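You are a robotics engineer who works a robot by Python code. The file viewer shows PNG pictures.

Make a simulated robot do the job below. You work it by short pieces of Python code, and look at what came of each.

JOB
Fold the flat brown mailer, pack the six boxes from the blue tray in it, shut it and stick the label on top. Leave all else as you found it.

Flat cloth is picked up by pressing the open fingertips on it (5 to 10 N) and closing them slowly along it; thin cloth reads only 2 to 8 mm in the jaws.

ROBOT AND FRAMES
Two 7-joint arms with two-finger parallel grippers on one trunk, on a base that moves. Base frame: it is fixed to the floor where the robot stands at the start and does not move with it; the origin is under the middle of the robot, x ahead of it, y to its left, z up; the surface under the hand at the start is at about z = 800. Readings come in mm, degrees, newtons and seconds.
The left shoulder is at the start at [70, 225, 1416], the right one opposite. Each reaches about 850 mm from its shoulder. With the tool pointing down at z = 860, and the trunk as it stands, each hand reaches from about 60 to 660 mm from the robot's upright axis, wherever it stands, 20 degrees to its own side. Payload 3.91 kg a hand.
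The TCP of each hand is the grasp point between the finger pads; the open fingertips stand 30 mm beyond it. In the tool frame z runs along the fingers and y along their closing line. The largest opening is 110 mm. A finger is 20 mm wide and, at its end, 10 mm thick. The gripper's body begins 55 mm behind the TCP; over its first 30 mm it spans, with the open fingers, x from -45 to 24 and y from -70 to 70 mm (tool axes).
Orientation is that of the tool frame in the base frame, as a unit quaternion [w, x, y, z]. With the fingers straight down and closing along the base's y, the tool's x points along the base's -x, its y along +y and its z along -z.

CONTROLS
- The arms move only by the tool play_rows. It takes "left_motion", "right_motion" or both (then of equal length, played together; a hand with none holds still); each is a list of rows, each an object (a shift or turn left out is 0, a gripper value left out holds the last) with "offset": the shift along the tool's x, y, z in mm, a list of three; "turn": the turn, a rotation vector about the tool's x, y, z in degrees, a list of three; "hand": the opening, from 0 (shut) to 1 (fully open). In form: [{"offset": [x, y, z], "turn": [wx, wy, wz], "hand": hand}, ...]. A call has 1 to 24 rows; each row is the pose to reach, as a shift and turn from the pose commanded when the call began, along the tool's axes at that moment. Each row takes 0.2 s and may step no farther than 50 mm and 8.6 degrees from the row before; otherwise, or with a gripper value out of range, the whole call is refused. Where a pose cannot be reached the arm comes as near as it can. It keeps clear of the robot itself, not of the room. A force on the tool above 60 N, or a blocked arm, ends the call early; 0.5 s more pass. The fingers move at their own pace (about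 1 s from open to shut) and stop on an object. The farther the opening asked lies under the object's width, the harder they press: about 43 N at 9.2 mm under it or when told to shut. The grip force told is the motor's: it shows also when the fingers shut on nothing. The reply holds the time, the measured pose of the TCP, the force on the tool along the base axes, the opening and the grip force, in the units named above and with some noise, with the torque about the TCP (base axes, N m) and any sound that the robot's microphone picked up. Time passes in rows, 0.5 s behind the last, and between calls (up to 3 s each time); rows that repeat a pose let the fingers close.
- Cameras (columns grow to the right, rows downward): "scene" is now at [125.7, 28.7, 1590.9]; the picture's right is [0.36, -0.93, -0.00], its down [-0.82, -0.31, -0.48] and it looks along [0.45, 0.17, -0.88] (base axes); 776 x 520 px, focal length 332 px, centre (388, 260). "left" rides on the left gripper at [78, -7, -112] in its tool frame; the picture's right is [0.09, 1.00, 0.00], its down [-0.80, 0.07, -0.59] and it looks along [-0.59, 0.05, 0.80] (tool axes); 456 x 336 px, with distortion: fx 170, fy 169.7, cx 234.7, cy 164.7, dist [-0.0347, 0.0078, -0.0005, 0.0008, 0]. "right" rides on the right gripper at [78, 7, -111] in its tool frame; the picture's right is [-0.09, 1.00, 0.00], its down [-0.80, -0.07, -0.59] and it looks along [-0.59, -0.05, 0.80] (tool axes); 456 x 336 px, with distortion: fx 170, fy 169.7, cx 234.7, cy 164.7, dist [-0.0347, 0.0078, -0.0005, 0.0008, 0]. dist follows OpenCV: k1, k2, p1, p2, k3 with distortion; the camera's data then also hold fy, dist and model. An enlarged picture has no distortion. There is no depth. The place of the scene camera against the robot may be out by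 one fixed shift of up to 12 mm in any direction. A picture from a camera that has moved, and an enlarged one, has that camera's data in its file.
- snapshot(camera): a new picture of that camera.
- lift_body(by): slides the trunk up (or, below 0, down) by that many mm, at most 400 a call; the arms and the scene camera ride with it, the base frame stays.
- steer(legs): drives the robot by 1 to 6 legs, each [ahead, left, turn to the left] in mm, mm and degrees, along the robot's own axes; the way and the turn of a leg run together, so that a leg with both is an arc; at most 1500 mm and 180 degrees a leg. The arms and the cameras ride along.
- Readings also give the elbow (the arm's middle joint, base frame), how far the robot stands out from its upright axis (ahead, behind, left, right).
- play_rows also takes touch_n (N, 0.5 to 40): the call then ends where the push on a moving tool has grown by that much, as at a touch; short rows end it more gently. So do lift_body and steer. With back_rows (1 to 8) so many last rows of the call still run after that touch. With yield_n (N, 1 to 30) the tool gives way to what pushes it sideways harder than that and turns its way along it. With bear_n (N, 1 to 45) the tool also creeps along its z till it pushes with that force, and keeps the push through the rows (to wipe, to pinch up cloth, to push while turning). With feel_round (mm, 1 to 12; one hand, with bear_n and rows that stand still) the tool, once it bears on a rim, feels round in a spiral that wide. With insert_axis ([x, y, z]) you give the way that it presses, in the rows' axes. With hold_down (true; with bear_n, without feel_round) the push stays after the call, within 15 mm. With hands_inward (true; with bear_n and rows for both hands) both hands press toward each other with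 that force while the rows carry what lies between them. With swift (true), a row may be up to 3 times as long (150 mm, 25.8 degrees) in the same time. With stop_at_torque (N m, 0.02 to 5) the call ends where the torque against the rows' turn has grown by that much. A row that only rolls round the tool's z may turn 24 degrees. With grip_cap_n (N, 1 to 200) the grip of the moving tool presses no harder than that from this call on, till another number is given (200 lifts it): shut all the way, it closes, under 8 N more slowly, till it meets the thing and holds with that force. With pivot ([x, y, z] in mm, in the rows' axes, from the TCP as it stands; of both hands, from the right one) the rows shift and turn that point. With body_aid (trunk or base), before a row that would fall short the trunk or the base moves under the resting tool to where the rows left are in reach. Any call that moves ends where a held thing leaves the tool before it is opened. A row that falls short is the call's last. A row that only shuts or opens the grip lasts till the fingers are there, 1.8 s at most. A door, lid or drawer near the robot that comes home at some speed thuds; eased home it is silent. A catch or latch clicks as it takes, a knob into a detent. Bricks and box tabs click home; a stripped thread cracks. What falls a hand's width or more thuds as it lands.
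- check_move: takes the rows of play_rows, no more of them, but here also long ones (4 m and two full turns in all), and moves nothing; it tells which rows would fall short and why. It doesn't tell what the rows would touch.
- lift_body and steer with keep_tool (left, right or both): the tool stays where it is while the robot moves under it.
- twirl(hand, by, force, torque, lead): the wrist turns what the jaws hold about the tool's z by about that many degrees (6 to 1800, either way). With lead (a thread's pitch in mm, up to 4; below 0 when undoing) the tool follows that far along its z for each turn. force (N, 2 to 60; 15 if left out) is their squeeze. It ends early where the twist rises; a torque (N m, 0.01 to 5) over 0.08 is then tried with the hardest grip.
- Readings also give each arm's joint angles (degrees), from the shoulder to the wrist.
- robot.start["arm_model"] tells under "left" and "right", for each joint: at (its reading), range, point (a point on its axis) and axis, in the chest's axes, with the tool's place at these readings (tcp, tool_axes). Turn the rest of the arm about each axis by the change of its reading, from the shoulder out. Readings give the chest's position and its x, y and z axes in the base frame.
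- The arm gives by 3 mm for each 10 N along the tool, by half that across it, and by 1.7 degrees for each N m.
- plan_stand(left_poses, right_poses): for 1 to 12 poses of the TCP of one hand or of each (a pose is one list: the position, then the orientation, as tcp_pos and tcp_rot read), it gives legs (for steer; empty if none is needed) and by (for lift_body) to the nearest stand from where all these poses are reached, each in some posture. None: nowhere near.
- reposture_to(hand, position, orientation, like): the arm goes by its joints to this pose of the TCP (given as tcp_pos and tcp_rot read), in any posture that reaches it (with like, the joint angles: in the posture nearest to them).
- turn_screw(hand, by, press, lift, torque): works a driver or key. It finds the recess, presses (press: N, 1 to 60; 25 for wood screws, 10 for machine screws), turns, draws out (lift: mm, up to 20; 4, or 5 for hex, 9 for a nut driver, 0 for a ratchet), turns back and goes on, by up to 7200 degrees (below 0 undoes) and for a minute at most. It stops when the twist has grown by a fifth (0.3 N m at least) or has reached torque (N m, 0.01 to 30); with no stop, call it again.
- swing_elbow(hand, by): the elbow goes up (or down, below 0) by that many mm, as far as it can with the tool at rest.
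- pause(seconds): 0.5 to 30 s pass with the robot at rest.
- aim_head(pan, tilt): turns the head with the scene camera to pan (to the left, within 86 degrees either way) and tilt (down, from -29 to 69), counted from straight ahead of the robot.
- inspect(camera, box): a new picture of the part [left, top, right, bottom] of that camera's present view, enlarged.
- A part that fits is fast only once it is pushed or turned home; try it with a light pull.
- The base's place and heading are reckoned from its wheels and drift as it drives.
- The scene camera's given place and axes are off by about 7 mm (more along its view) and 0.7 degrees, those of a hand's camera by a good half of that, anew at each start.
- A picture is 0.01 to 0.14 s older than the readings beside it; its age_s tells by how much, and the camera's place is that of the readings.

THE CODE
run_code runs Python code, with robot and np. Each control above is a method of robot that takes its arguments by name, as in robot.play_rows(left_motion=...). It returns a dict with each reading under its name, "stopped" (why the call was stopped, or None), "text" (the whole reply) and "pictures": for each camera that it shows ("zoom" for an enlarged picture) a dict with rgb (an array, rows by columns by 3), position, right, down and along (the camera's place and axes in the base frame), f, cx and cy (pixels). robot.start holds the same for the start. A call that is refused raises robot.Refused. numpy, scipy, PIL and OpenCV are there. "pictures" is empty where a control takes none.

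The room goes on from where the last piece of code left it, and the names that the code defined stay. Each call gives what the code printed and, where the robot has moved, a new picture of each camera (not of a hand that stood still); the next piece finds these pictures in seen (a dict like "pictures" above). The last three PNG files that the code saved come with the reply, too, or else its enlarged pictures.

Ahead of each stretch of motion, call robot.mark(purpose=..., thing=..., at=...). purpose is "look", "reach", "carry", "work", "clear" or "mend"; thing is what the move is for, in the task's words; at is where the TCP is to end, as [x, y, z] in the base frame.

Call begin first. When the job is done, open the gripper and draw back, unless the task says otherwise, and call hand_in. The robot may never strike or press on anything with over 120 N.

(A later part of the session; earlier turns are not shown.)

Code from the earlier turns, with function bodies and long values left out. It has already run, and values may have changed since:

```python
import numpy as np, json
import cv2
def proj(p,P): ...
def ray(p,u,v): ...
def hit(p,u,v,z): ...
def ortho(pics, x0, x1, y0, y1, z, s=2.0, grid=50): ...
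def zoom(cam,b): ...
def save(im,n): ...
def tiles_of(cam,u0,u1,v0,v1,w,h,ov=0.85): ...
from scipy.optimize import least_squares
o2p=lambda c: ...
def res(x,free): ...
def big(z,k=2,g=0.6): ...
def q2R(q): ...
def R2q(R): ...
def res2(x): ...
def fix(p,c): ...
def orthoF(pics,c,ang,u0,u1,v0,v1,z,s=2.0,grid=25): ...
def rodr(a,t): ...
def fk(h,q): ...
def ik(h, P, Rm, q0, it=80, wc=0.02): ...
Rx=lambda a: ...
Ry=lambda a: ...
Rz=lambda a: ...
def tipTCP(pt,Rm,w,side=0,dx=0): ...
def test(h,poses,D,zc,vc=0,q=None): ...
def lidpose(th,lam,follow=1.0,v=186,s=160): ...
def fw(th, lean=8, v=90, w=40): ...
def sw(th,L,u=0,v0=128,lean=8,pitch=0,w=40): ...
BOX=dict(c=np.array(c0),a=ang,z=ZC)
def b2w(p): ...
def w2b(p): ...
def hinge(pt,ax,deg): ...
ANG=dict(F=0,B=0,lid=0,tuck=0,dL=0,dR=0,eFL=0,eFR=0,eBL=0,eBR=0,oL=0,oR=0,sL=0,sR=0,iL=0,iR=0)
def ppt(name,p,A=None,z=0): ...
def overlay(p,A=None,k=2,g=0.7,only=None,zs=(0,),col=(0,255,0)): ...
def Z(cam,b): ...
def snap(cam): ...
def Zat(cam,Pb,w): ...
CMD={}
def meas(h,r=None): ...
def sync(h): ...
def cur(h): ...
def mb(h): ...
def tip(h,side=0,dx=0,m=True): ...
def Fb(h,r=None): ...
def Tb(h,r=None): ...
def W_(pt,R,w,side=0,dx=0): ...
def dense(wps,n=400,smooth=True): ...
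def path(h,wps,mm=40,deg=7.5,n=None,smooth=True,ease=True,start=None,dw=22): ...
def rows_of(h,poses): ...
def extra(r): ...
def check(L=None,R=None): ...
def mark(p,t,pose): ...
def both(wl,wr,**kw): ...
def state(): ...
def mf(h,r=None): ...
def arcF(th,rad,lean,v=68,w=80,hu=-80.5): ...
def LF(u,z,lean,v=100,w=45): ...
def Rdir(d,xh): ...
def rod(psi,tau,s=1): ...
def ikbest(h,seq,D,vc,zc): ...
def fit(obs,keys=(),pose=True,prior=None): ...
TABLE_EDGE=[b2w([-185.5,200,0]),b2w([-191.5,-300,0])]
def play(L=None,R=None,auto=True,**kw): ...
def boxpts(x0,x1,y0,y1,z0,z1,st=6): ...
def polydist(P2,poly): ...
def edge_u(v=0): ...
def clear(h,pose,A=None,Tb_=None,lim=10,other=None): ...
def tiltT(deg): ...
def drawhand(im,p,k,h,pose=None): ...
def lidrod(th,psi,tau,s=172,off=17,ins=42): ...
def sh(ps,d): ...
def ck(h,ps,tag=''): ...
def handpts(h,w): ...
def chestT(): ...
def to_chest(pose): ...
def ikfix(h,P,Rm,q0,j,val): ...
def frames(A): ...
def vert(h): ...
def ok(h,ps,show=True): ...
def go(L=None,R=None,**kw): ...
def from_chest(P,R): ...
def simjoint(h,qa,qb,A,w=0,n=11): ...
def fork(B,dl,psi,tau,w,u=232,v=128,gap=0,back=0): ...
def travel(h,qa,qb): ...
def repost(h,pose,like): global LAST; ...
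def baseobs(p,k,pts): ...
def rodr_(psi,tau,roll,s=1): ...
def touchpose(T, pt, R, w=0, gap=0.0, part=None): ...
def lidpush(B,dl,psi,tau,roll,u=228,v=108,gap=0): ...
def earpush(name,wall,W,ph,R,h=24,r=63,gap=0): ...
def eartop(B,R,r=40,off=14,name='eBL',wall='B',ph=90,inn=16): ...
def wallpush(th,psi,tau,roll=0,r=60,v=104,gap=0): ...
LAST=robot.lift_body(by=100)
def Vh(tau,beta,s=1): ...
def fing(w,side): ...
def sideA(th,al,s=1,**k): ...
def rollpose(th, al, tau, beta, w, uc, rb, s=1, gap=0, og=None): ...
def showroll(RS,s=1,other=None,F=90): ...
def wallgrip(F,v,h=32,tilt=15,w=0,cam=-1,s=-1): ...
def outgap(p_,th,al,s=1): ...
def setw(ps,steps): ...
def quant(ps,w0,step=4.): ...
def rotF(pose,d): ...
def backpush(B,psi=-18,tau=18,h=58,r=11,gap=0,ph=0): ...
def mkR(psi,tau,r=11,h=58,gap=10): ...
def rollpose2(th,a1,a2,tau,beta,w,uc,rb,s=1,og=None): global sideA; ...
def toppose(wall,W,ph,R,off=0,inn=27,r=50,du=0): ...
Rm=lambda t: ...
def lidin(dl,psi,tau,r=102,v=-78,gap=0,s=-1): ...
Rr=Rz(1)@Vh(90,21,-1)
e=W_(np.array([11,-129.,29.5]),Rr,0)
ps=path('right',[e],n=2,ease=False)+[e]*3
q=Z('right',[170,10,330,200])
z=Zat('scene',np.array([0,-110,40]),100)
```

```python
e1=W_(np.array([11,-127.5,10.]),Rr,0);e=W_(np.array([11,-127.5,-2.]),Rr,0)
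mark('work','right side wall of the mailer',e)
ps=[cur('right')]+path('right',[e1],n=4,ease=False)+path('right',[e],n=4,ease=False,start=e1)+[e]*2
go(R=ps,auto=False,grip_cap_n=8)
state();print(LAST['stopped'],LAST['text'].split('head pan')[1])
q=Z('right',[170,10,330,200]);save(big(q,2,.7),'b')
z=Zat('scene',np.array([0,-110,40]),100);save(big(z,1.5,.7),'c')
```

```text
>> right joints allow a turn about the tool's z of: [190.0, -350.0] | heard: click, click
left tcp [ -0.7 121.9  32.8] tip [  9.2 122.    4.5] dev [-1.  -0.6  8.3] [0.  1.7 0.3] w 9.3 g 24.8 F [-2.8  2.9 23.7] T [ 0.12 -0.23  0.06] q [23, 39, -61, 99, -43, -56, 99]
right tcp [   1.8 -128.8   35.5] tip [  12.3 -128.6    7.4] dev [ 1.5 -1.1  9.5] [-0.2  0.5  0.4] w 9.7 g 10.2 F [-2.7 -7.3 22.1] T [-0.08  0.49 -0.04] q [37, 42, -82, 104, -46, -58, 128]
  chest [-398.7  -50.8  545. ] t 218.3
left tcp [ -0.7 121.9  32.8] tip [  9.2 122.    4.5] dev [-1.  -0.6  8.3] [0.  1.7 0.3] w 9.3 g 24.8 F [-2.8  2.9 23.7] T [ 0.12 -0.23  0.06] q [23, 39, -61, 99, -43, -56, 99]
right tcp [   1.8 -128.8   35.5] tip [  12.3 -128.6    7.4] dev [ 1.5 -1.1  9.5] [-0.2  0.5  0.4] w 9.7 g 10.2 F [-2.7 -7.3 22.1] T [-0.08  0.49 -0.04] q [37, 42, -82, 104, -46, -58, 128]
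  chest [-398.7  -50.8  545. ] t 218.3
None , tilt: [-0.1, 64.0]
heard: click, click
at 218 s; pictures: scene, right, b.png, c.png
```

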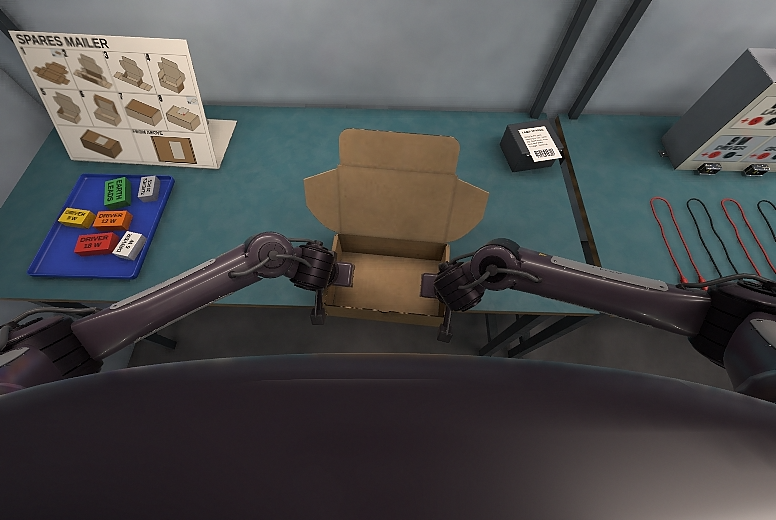

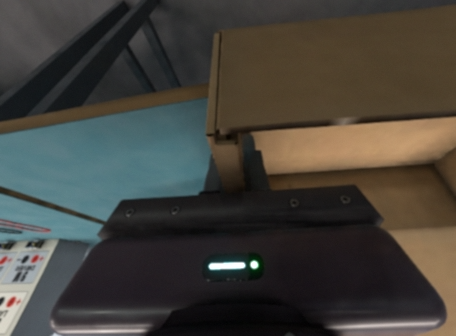

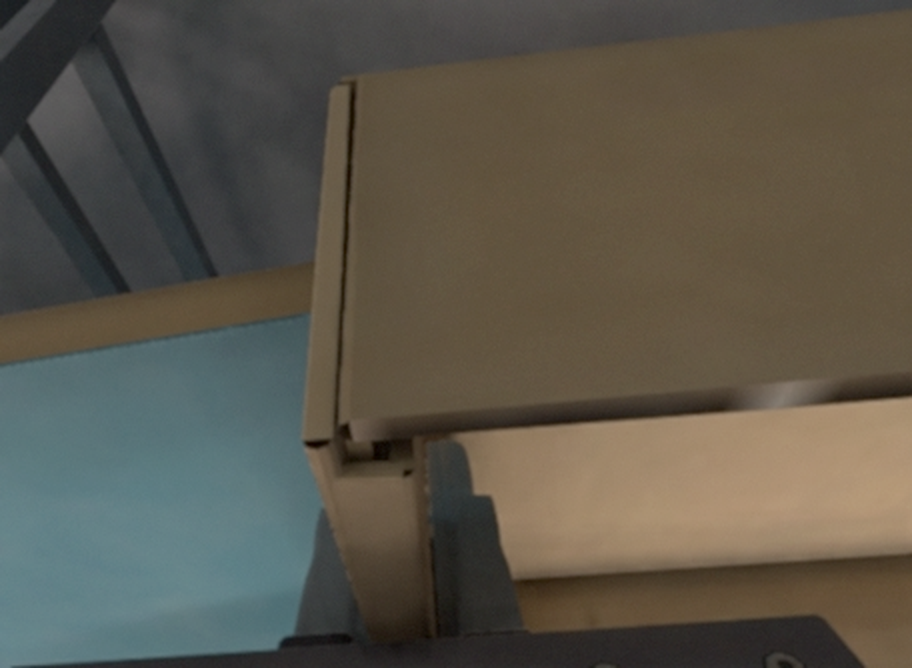

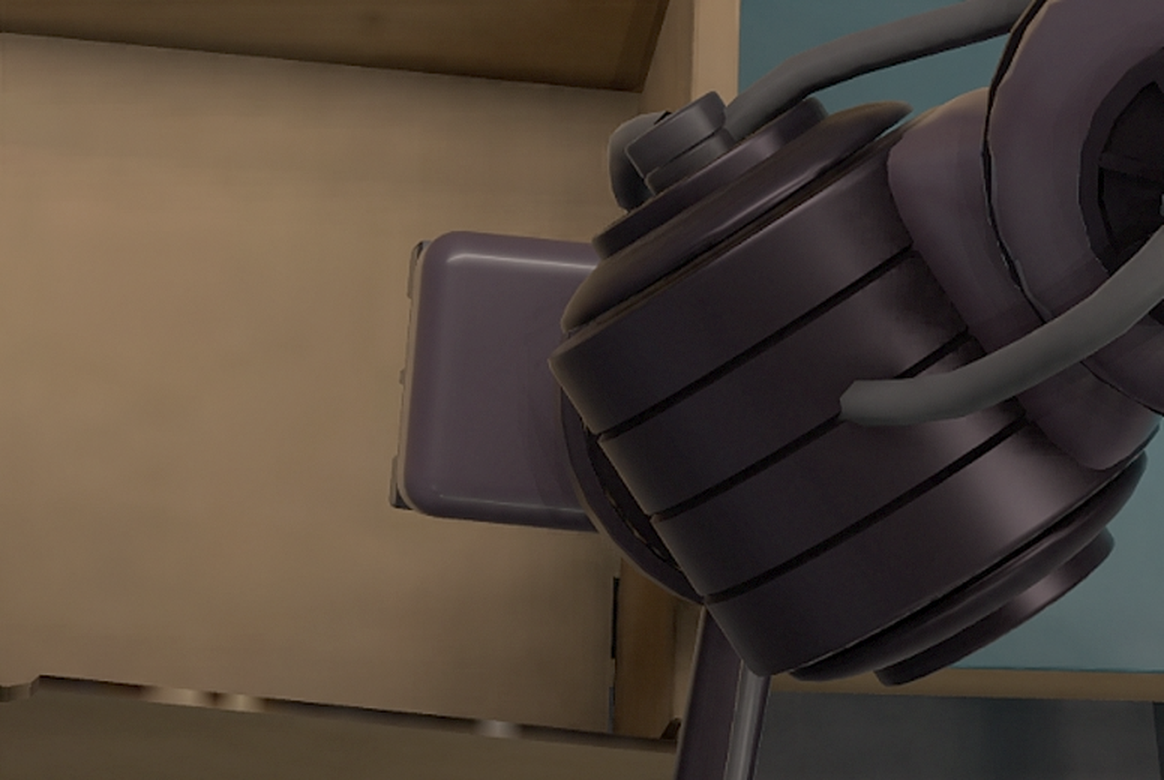

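```python
ANG.update(sL=90,iL=90,sR=90,iR=90)
zT=Z('scene',[20,165,190,285]);save(big(zT,2,.8),'a')
zC=Z('scene',[0,20,250,180]);save(big(zC,2,.8),'b')
p=Z('scene',[260,200,520,374]);save(overlay(p,k=2),'c')
print(zT['rgb'].shape,zT['f'],zT['position'])
```

```text
(520, 776, 3) 1439.2 [ 193.27475011  350.45152296 1525.6103325 ]
at 218 s; pictures: a.png, b.png, c.png
```

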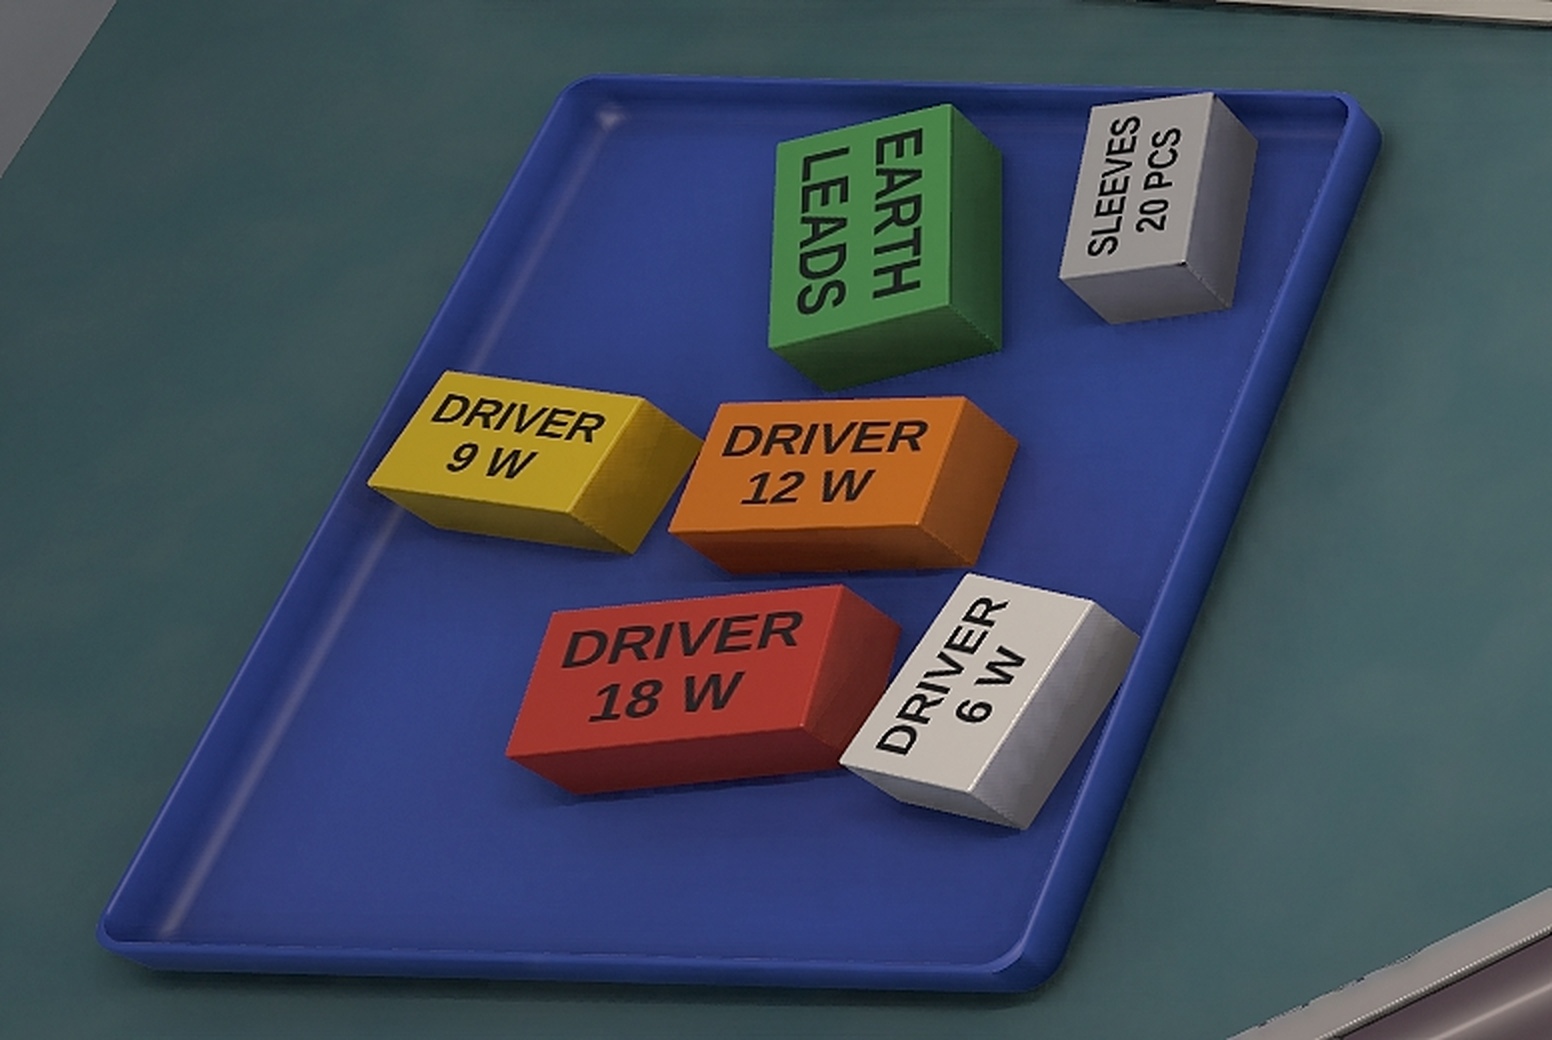

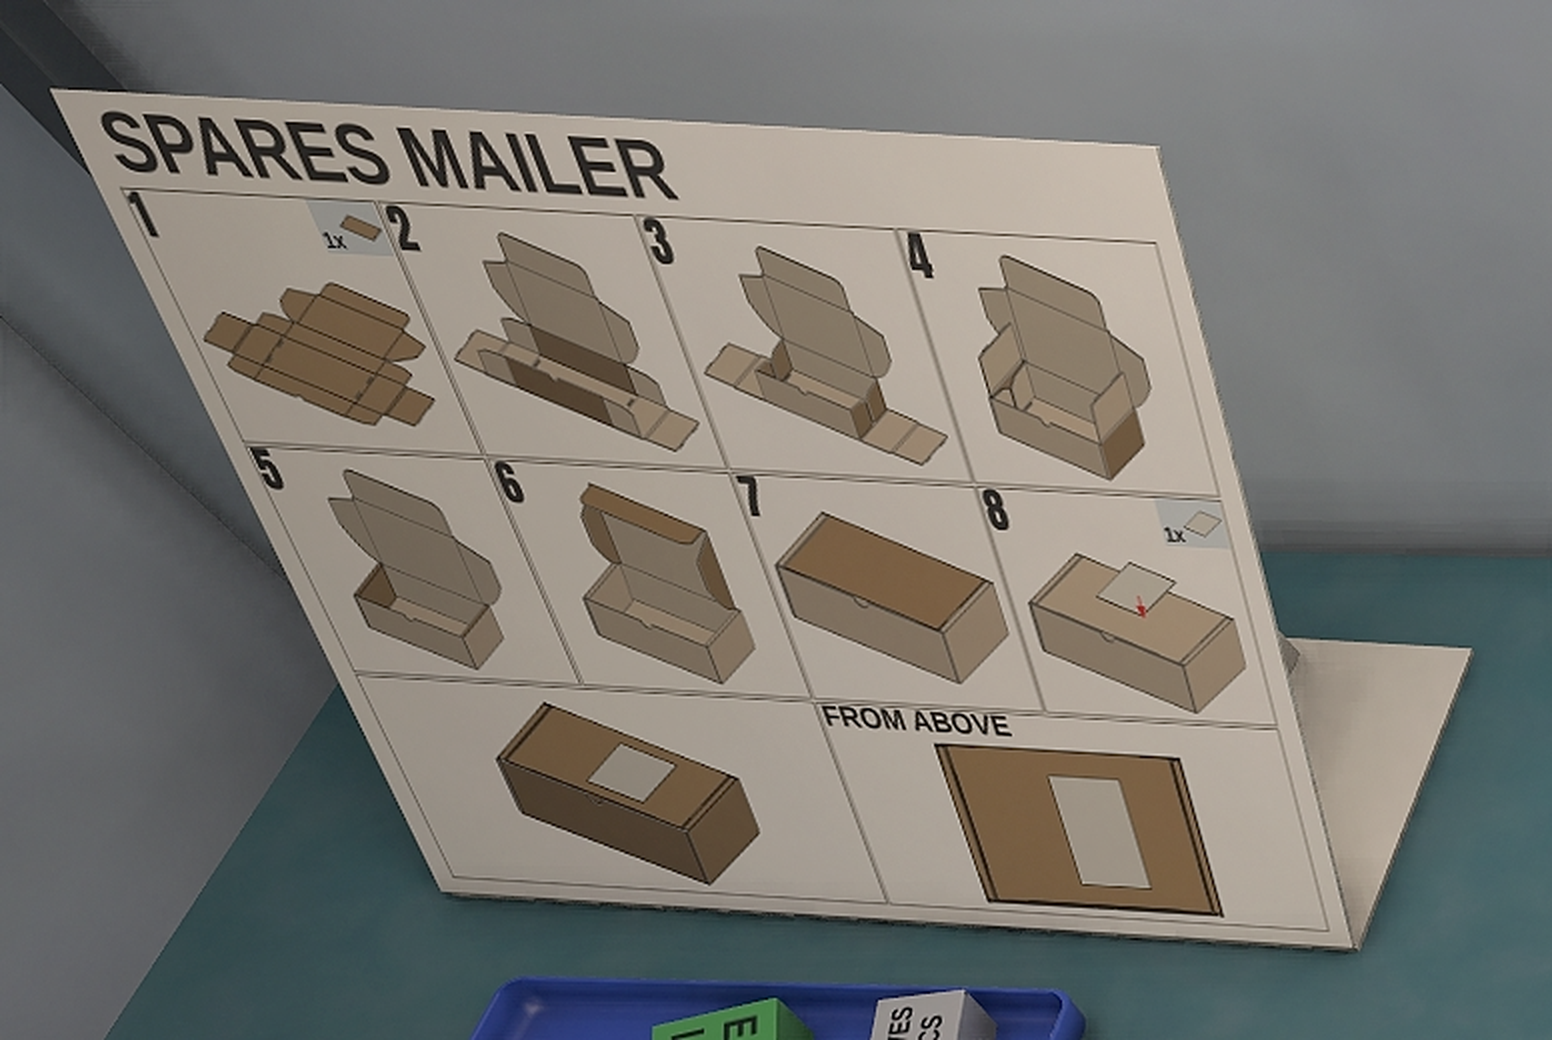

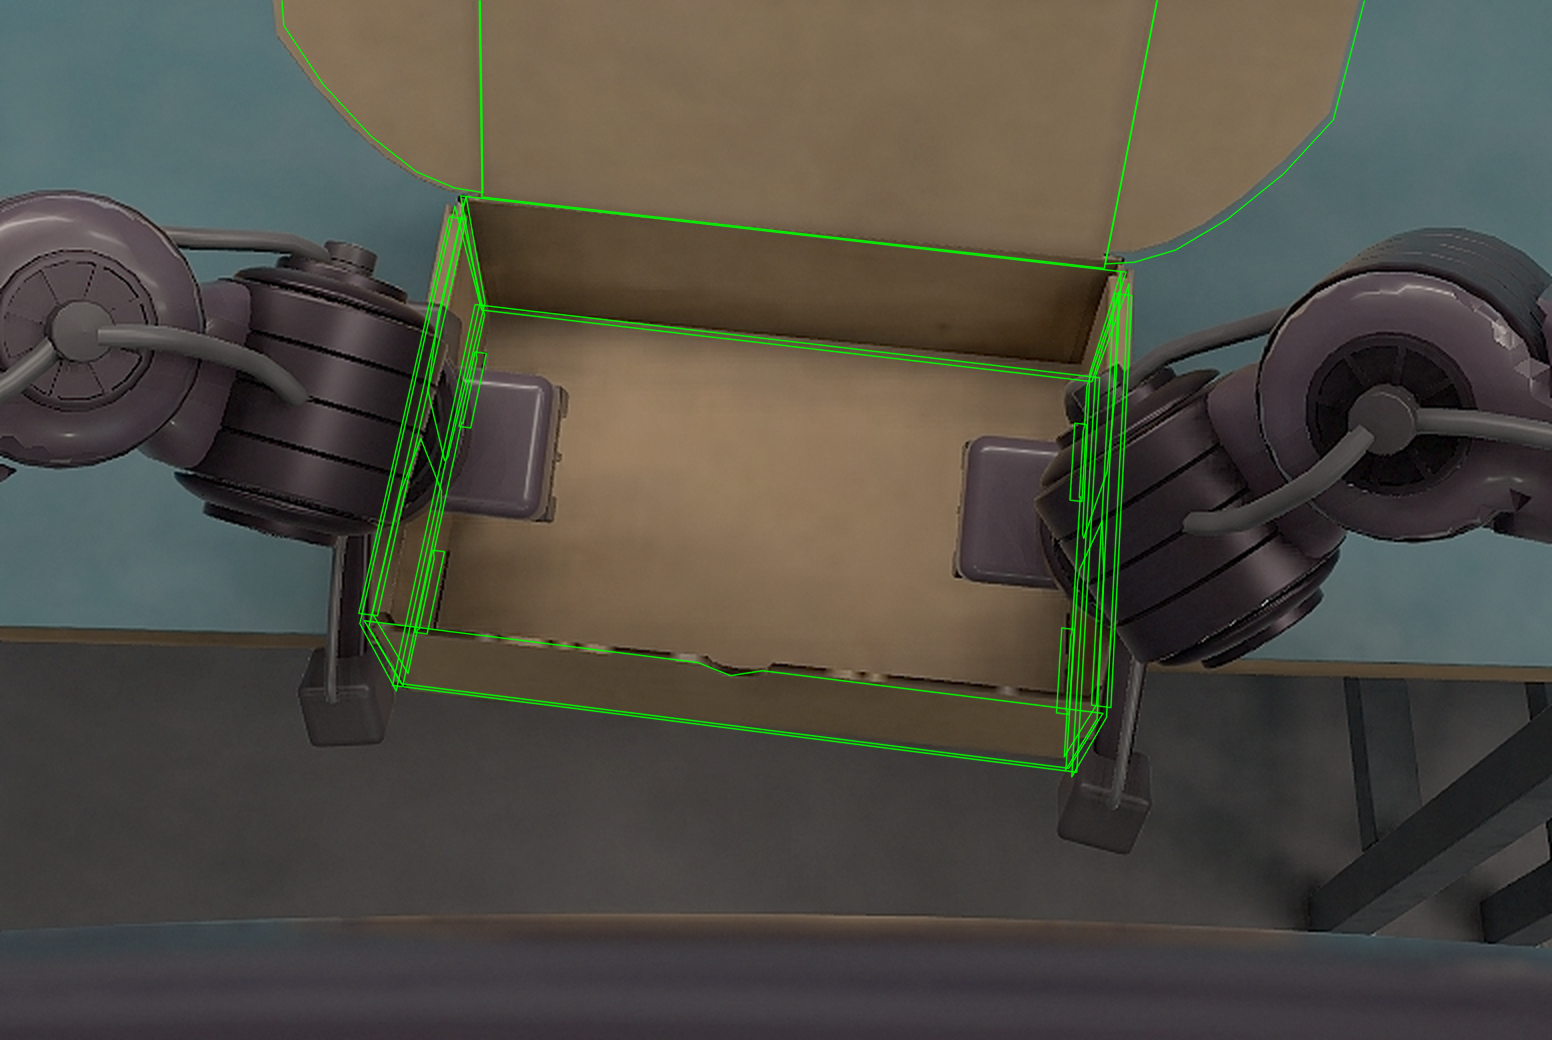

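```python
PX={'green':([(777,142),(950,103),(949,306),(768,347)],[None,(1002,152),(1002,349),(825,392)]),
'grey':([(1092,106),(1212,92),(1184,263),(1060,277)],[None,(1257,138),(1232,307),(1112,324)]),
'yellow':([(446,371),(643,397),(571,513),(368,485)],[None,(704,440),(633,554),(436,528)]),
'orange':([(720,404),(964,396),(920,524),(668,531)],[None,(1018,440),(976,567),(730,573)]),
'red':([(554,612),(841,584),(803,727),(507,756)],[None,(901,628),None,(576,795)]),
'white':([(971,573),(1092,600),(973,791),(840,764)],[None,(1139,637),(1025,829),(896,801)])}
SG=np.array([[1,1],[1,-1],[-1,-1],[-1,1]])
def cub(x,z0):
    cx,cy,a,A,B,H=x[:6];q=SG*[A/2,B/2]@Rz(a)[:2,:2].T+[cx,cy]
    return np.c_[q,np.full(4,z0+H)],np.c_[q,np.full(4,z0)]
def fitcub(p,k,top,bot,z0=802.,x0=None,fixdim=False):
    T=np.array([hit(p,u/k,v/k,z0+30) for u,v in top if u is not None]) if x0 is None else None
    if x0 is None:
        d=T[0]-T[3];x0=[*T.mean(0)[:2],np.degrees(np.arctan2(d[1],d[0])),np.linalg.norm(d),np.linalg.norm(T[0]-T[1]),30]
    x0=np.array(x0,float)
    def f(x):
        t,b=cub(x,z0);r=[]
        for P,uv in list(zip(t,top))+list(zip(b,bot)):
            if uv is not None:r+=list((proj(p,P)-np.array(uv)/k)*((P-p['position'])@p['along'])/p['f'])
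        return np.r_[r,(x[3:]-x0[3:])*(3 if fixdim else 0)]
    s=least_squares(f,x0);return s.x,np.abs(s.fun).max()
a_,b_=[np.array(e) for e in TABLE_EDGE];d=(b_-a_)[:2];d/=np.linalg.norm(d)
if d[1]<0:d=-d
BA=np.degrees(np.arctan2(d[1],d[0]))-90;B0=b2w([edge_u(0),0,0]);print('bench angle',BA,B0)
def w2n(P):return (np.asarray(P,float)-[B0[0],B0[1],0])@Rz(BA)
def n2w(P):return np.asarray(P,float)@Rz(BA).T+[B0[0],B0[1],0]
IT={}
for n,(t,b) in PX.items():
    x,r=fitcub(zT,2,t,b);IT[n]=x;print(n,w2n([x[0],x[1],0])[:2].round(0),'yaw',round(x[2]-BA,1),'dims',x[3:].round(1),'res',round(r,2))
for uv in[(575,78),(1350,98),(1020,968),(98,935)]:print('tray rim',w2n(hit(zT,uv[0]/2,uv[1]/2,818)).round(0))
for uv in[(441,892),(1358,947),(1472,648)]:print('card foot',w2n(hit(zC,uv[0]/2,uv[1]/2,802)).round(0))
print('robot',w2n([79.7,378.1,0]).round(0),-15.4-BA,'label',w2n([760,-240,0]).round(0),'box',w2n(b2w([0,0,0])).round(0))
s=snap('scene')
for uv in[(300,105),(500,112),(100,302),(590,315)]:print('bench',w2n(hit(s,*uv,800)).round(0))
print(robot.start['arm_model']['left'])
```

```text
bench angle -16.527288089659592 [421.82147235 290.07496157 802.4       ]
green [290. 709.] yaw 20.0 dims [79.6 49.6 22.8] res 0.56
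grey [308. 632.] yaw 11.7 dims [65.8 35.1 22.8] res 0.46
yellow [210. 781.] yaw -6.6 dims [39.7 61.2 22.5] res 0.38
orange [205. 689.] yaw 3.9 dims [43.4 69.6 22.9] res 0.42
red [137. 701.] yaw 8.4 dims [45.4 76.9 23.3] res 0.37
white [136. 621.] yaw -10.9 dims [62.3 38.7 21.1] res 0.87
tray rim [348. 826. 818.]
tray rim [347. 585. 818.]
tray rim [ 53. 580. 818.]
tray rim [ 56. 828. 818.]
card foot [410. 897. 802.]
card foot [391. 474. 802.]
card foot [581. 466. 802.]
robot [-353.  -13.    0.] 1.1272880896595918 label [ 475. -412.    0.] box [ 47.  -5. 802.]
bench [658. 285. 800.]
bench [ 648. -344.  800.]
bench [ -3. 648. 800.]
bench [  -5. -465.  800.]
{'at': [8.86, 4.75, 20.85, 88.86, 8.47, -98.78, -29.71], 'range': [[-66.0, 170.0], [-23.0, 147.0], [-147.0, 147.0], [2.0, 144.0], [-84.0, 84.0], [-115.0, 115.0], [-172.0, 172.0]], 'point': [[65.5, 153.3, 0.6], [65.5, 223.3, 0.7], [79.6, 230.9, -87.9], [130.8, 255.6, -291.0], [396.1, 358.7, -266.1], [460.4, 395.4, -254.2], [460.7, 395.4, -309.2]], 'axis': [[0.0, -1.0, -0.0012], [0.9876, -0.0002, 0.1572], [-0.1566, -0.084, 0.9841], [0.3637, -0.9313, -0.0216], [-0.1383, -0.0769, 0.9874], [0.4954, -0.8686, 0.0017], [-0.0057, -0.0013, 1.0]], 'slides': [False, False, False, False, False, False, False], 'tcp': [461.5, 395.6, -444.2], 'tool_axes': [[-1.0, 0.0003, -0.0057], [0.0003, 1.0, 0.0013], [0.0057, 0.0013, -1.0]]}
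at 218 s; pictures: none, as the robot has not moved
```

```python
fit(baseobs(p,2,[((493,306),'base',(80,120.5,0)),((1069,364),'base',(80,-120.5,0)),((737,673),'F',(-149,0)),((466,197),'B',(160,125.7)),((1122,260),'B',(160,-125.7))]),keys=('B',))
print(BOX,w2n(b2w([0,0,0])),BOX['a']-BA);state()
```

```text
shift [ 3.  -0.4  1.1] {'B': np.float64(84.5)} res [-0.8, 0.9, 3.4, 1.1, 0.1, -1.8, -3.2, -0.7, 0.4, 0.0]
{'c': array([468.53088802, 270.39750814]), 'a': np.float64(-21.335517423490117), 'z': 802.4} [ 50.37727009  -5.5769475  802.4       ] -4.808229333830525
left tcp [ -1.4 122.3  32.8] tip [  8.5 122.3   4.5] dev [-1.  -0.6  8.3] [0.  1.7 0.3] w 9.3 g 24.8 F [-2.8  3.  23.7] T [ 0.11 -0.23  0.06] q [23, 39, -61, 99, -43, -56, 99]
right tcp [  -3.7 -128.3   35.5] tip [   6.8 -128.4    7.4] dev [ 1.5 -1.1  9.5] [-0.2  0.5  0.4] w 9.7 g 10.2 F [-2.9 -7.2 22.1] T [-0.07  0.49 -0.04] q [37, 42, -82, 104, -46, -58, 128]
  chest [-402.6  -42.8  545. ] t 218.3
at 218 s; pictures: none, as the robot has not moved
```

```python
da=BA-BOX['a'];tgt=w2b(n2w([87,-33,BOX['z']+18]))
def rigid(pose,dp,da):return (Rz(da)@pose[0]+dp,Rz(da)@pose[1],pose[2])
L0=(mb('left')[0],cur('left')[1],0);R0=(mb('right')[0],cur('right')[1],0)
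wl=[L0,rigid(L0,tgt*[.15,.15,.8],da*.15),rigid(L0,tgt,da)];wr=[R0,rigid(R0,tgt*[.15,.15,.8],da*.15),rigid(R0,tgt,da)]
L=[L0]+path('left',wl[1:],n=5,start=L0);R=[R0]+path('right',wr[1:],n=5,start=R0)
robot.mark(purpose='carry',thing='folded mailer',at=[float(v) for v in n2w([140,352,835])])
go(L,R,auto=False,grip_cap_n=25)
if not LAST['stopped']:
    leg=Rz(-(LAST['robot x, y, heading'][2]-BA))@np.array([53,263,0.])
    LAST=robot.steer(legs=[[float(leg[0]),float(leg[1]),0]]);extra(LAST);sync('left');sync('right');print(LAST['stopped'],LAST['robot x, y, heading'])
    for h in('left','right'):print(h,w2n(meas(h)[0]).round(1),LAST[h+'_contact_force'],LAST[h+'_gripper_width'])
```

```text
>> left joints allow a turn about the tool's z of: [340.0, -190.0] | right joints allow a turn about the tool's z of: [200.0, -330.0]
left tcp [26.5 98.  49.3] tip [36.9 98.8 21.1] dev [-0.6  0.5 -1.5] [-0.3  0.8  0.8] w 8.9 g 24.4 F [ 2.3  0.6 -0.3] T [-0.14  0.6   0.46] q [24, 32, -57, 97, -48, -62, 105]
right tcp [  47.2 -151.    55.4] tip [  58.  -150.1   27.4] dev [1.4 1.5 1.9] [-0.3 -0.2  0.8] w 9.1 g 24.3 F [-3.9 -0.7 -0.7] T [-0.2  -0.51  0.37] q [42, 46, -80, 103, -47, -50, 122]
  chest [-397.4  -41.   543.2] t 220.1
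None [205.1, 607.5, -15.2]
left [137.6 345.9 850.8] [2.8, -0.3, 0.0] 9.0
right [138.6  97.  856. ] [-2.6, -0.9, -0.9] 9.2
at 222 s; pictures: scene, right, left
```

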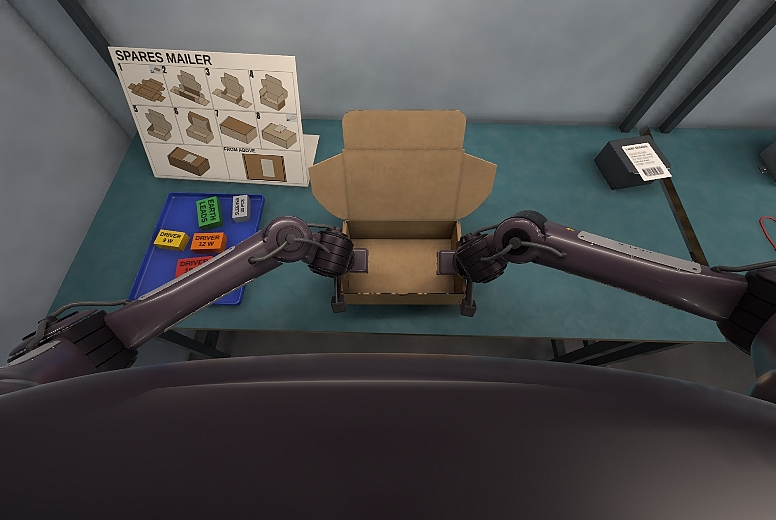

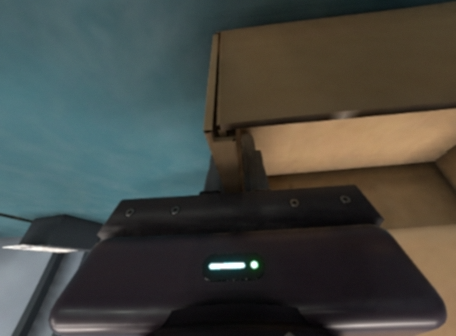

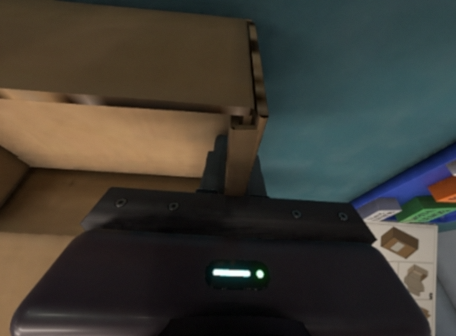

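```python
zT2=Z('scene',[120,180,290,310]);save(big(zT2,2,.8),'a')
def drawcub(im,p,k,x,z0=802.,col=(0,255,0)):
    t,b=cub(x,z0);T=proj(p,t)*k;B=proj(p,b)*k
    for P in(T,B):cv2.polylines(im,[np.round(P*8).astype(np.int32)],True,col,1,cv2.LINE_AA,3)
    for a,c in zip(T,B):cv2.line(im,tuple(np.round(a*8).astype(int)),tuple(np.round(c*8).astype(int)),col,1,cv2.LINE_AA,3)
im=np.ascontiguousarray(big(zT2,2,.8))
for n,x in IT.items():drawcub(im,zT2,2,x)
save(im,'b')
zL=Z('scene',[580,125,690,200]);save(big(zL,2,.8),'c')
```

```text
at 222 s; pictures: a.png, b.png, c.png
```

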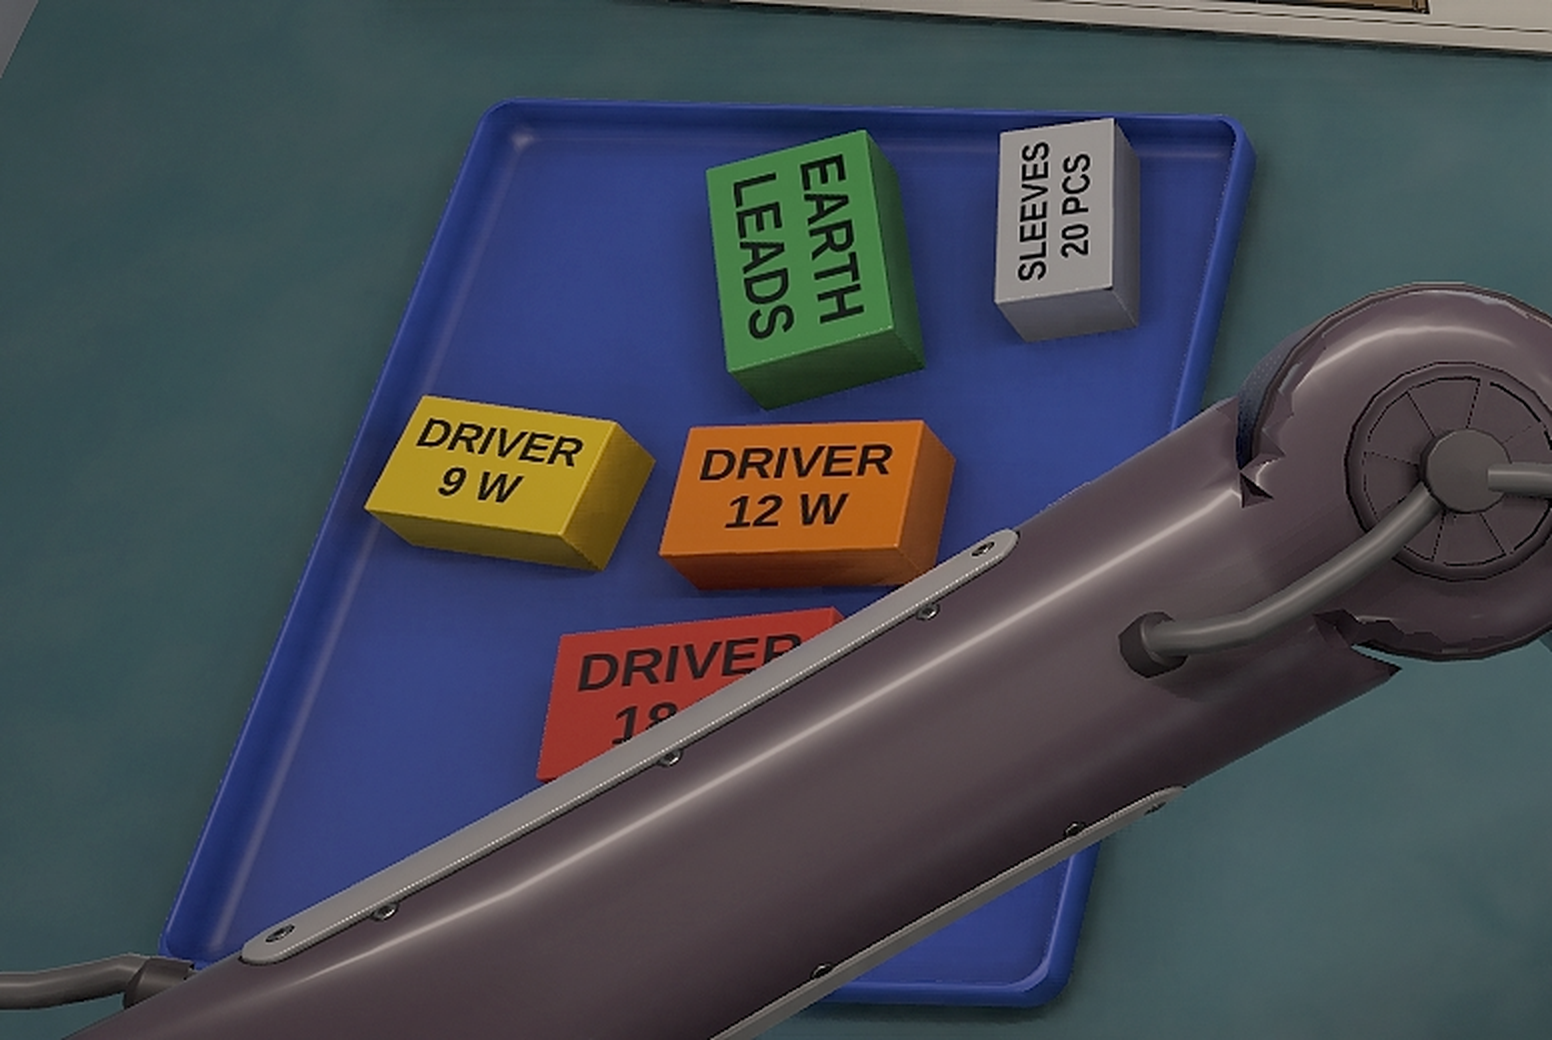

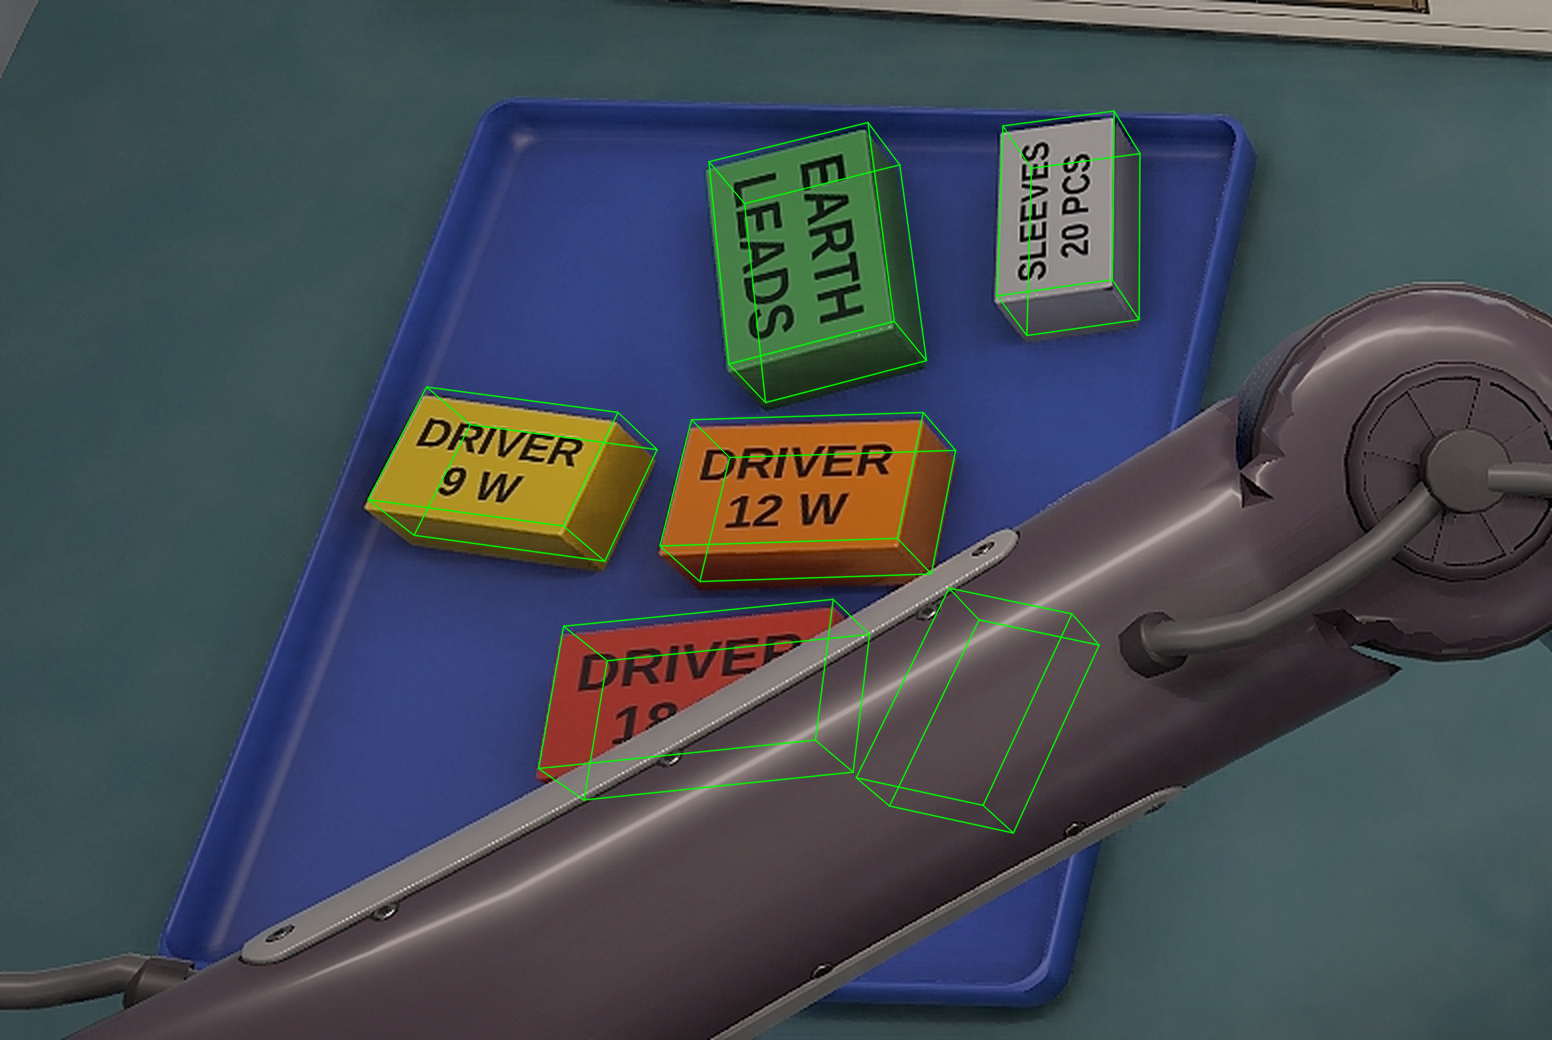

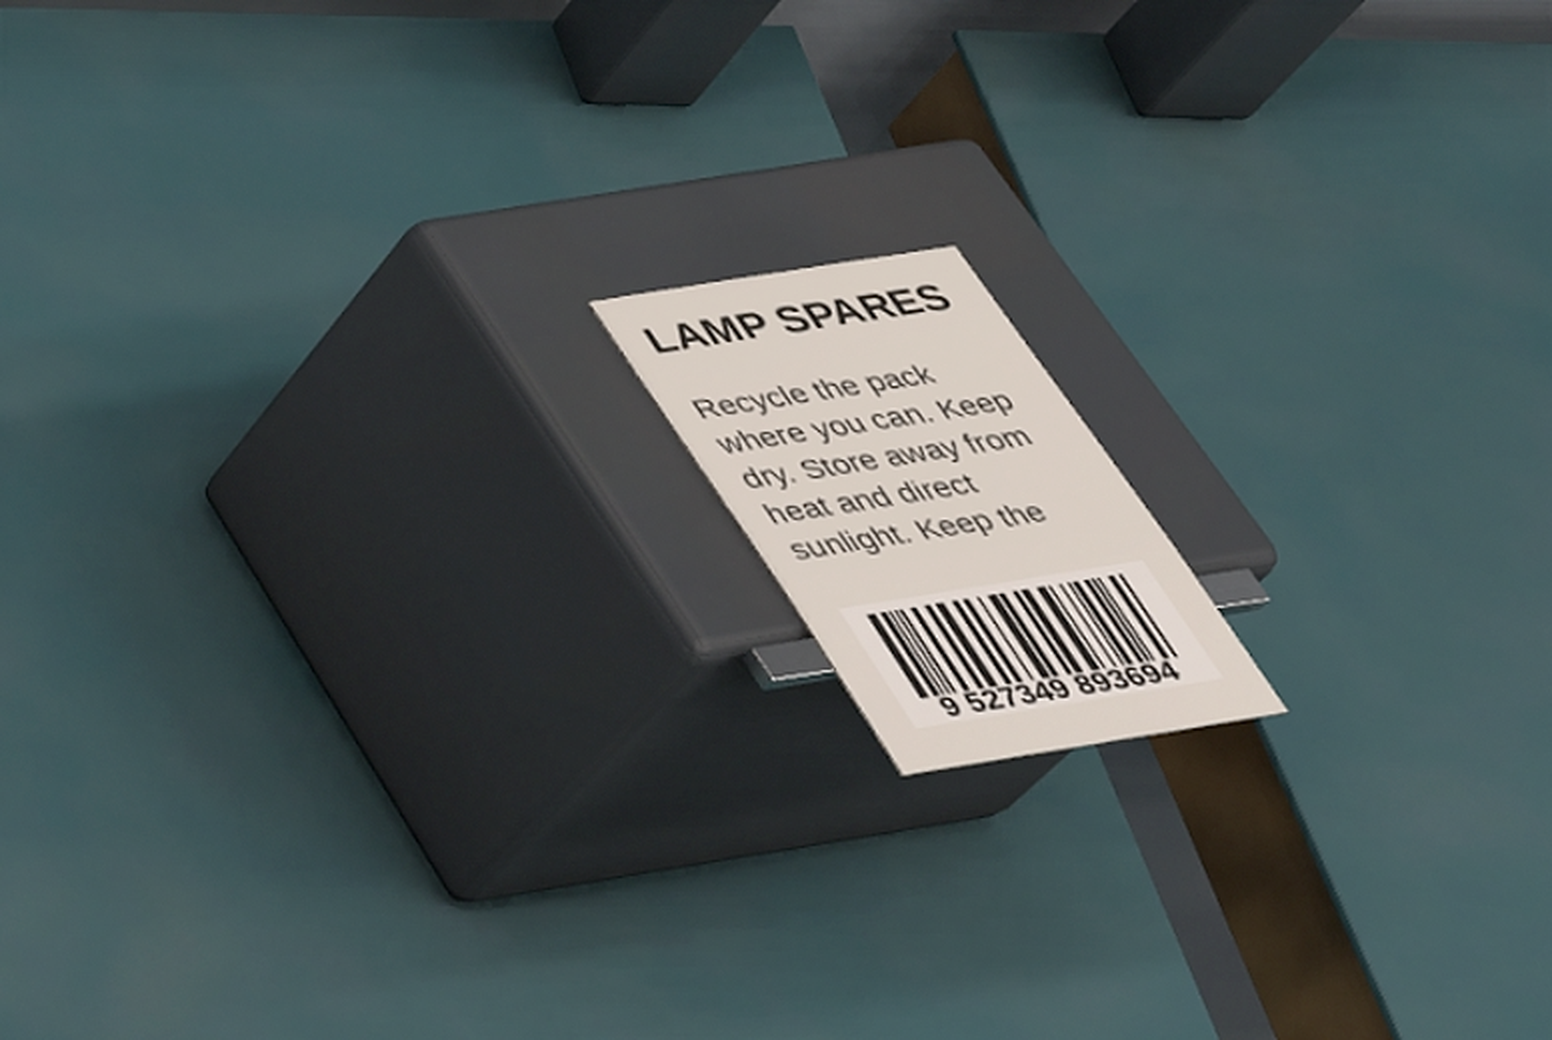

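```python
PX2={'green':([(707,168),(866,129),(891,327),(728,371)],[None,None,(924,368),(764,410)]),
'grey':([(1001,132),(1113,118),(1112,289),(995,303)],[None,(1139,160),(1138,327),(1023,341)]),
'yellow':([(424,395),(616,420),(563,533),(366,509)],[None,(655,459),(601,571),(412,543)]),
'orange':([(691,428),(922,420),(898,548),(660,555)],[None,(955,460),None,(696,590)])}
IT0=dict(IT);ds=[]
for n,(t,b) in PX2.items():
    x,r=fitcub(zT2,2,t,b,x0=IT0[n]);ds.append(x-IT0[n]);IT[n]=x;print(n,(x-IT0[n]).round(1),round(r,2))
for n in('red','white'):IT[n]=IT0[n]+np.r_[np.mean(ds,0)[:3],0,0,0]
# rim
for uv in[(495,102),(1240,120),(1040,985),(165,945)]:print('rim',w2n(hit(zT2,uv[0]/2,uv[1]/2,818)).round(0))
cw={h:CMD[h] for h in CMD}
c=n2w([140.6,224.5,0]);BOX['c']=c[:2];BOX['a']=BA+0.76
state()
def item(n):
    x=IT[n];P=w2b([x[0],x[1],802.]);a=x[2]-BOX['a'];A,B,H=x[3:]
    if B>A:a+=90;A,B=B,A
    return P,a,A,B,H
BETA=12
SPOT={'grey':(40,-70),'green':(34,0),'orange':(-33,-70),'yellow':(-41,0),'red':(36,70),'white':(-38,70)}
def gp(n,dz=0,ow=14):
    P,a,A,B,H=item(n);return W_(P+[0,0,7+dz],Rz(a)@Vh(90,BETA),B+ow)
def pp(n,dz=0,w=0):
    return W_(np.array([*SPOT[n],7.+dz]),Vh(90,BETA),w)
q0=LAST['left_joint angles']
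for n in SPOT:
    print(n,[np.round(v,1) for v in item(n)])
    for pose in(gp(n),gp(n,110),pp(n)):
        q,e,r=ik('left',*to_chest(pose),q0);print('    ',q.round(0),round(e,1),round(r,1))
```

```text
green [-2.8  0.4  0.  -0.2 -0.4  0.3] 0.33
grey [-2.5  0.7 -0.2  0.2  0.4 -0.6] 0.41
yellow [-3.1  0.4  0.  -0.1 -0.  -0. ] 0.53
orange [-3.   0.4 -0.1  0.1  0.2 -0.4] 0.56
rim [345. 827. 818.]
rim [346. 584. 818.]
rim [ 51. 582. 818.]
rim [ 55. 827. 818.]
left tcp [ -1.4 121.4  48.4] tip [  9.  121.2  20.3] dev [0. 0. 0.] [0. 0. 0.] w 9.0 g 25.0 F [2.8 0.5 0. ] T [ 0.03 -0.39  0.48] q [24, 32, -57, 97, -48, -62, 105]
right tcp [  -3.7 -127.5   53.6] tip [   7.2 -127.5   25.6] dev [0. 0. 0.] [0. 0. 0.] w 9.2 g 24.3 F [-2.3 -1.6 -0.9] T [-0.17  0.4   0.18] q [42, 46, -80, 103, -47, -50, 122]
  chest [-435.8   22.2  543.5] t 222.1
grey [array([ 1.697e+02,  4.055e+02, -4.000e-01]), np.float64(10.7), np.float64(66.1), np.float64(35.6), np.float64(22.3)]
     [ 47.  32. -43.  37. -55. -33.  75.] 0.0 0.0
     [ 64.  45. -70.  57. -69. -19. 104.] 0.0 0.0
     [ 34.  -6. -56.  57. -45. -68.  97.] 0.0 0.0
green [array([ 1.533e+02,  4.825e+02, -4.000e-01]), np.float64(19.3), np.float64(79.5), np.float64(49.3), np.float64(23.2)]
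     [ 47.  35. -40.  30. -54. -31.  74.] 0.0 0.0
     [ 58.  49. -58.  52. -70. -22. 100.] 0.0 0.0
     [ 28.   5. -49.  71. -50. -70.  96.] 0.0 0.0
orange [array([ 6.760e+01,  4.628e+02, -4.000e-01]), np.float64(93.1), np.float64(69.8), np.float64(43.5), np.float64(22.5)]
     [ 18.  20.   8.  63. -34. -81. 113.] 0.0 0.0
     [  18.   13.   19.   82.  -29. -101.   99.] 0.0 0.0
     [ 23.  -1. -57.  74. -44. -77. 100.] 0.0 0.0
yellow [array([ 7.390e+01,  5.549e+02, -4.000e-01]), np.float64(82.6), np.float64(61.2), np.float64(39.6), np.float64(22.5)]
     [ 28.  33.  -0.  45. -47. -64. 111.] 0.0 0.0
     [ 26.  24.  26.  65. -53. -92. 102.] 0.0 0.0
     [ 17.   9. -51.  86. -48. -77.  98.] 0.0 0.0
red [array([-4.000e-01,  4.758e+02, -4.000e-01]), np.float64(97.5), np.float64(76.9), np.float64(45.4), np.float64(23.3)]
     [  5.  17.  18.  78. -35. -85. 113.] 0.0 0.0
     [   6.   11.   23.   96.  -17. -103.   89.] 0.0 0.0
     [ 23.  13. -42.  78. -55. -69.  93.] 0.0 0.0
white [array([ -1.7, 396.3,  -0.4]), np.float64(-11.7), np.float64(62.3), np.float64(38.7), np.float64(21.1)]
     [ 23.  63. -51.  88. -51. -22.  82.] 0.0 0.0
     [ 36.  75. -54. 103. -63. -18.  96.] 0.0 0.0
     [ 11.  17. -42.  93. -52. -75.  94.] 0.0 0.0
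at 222 s; pictures: none, as the robot has not moved
```

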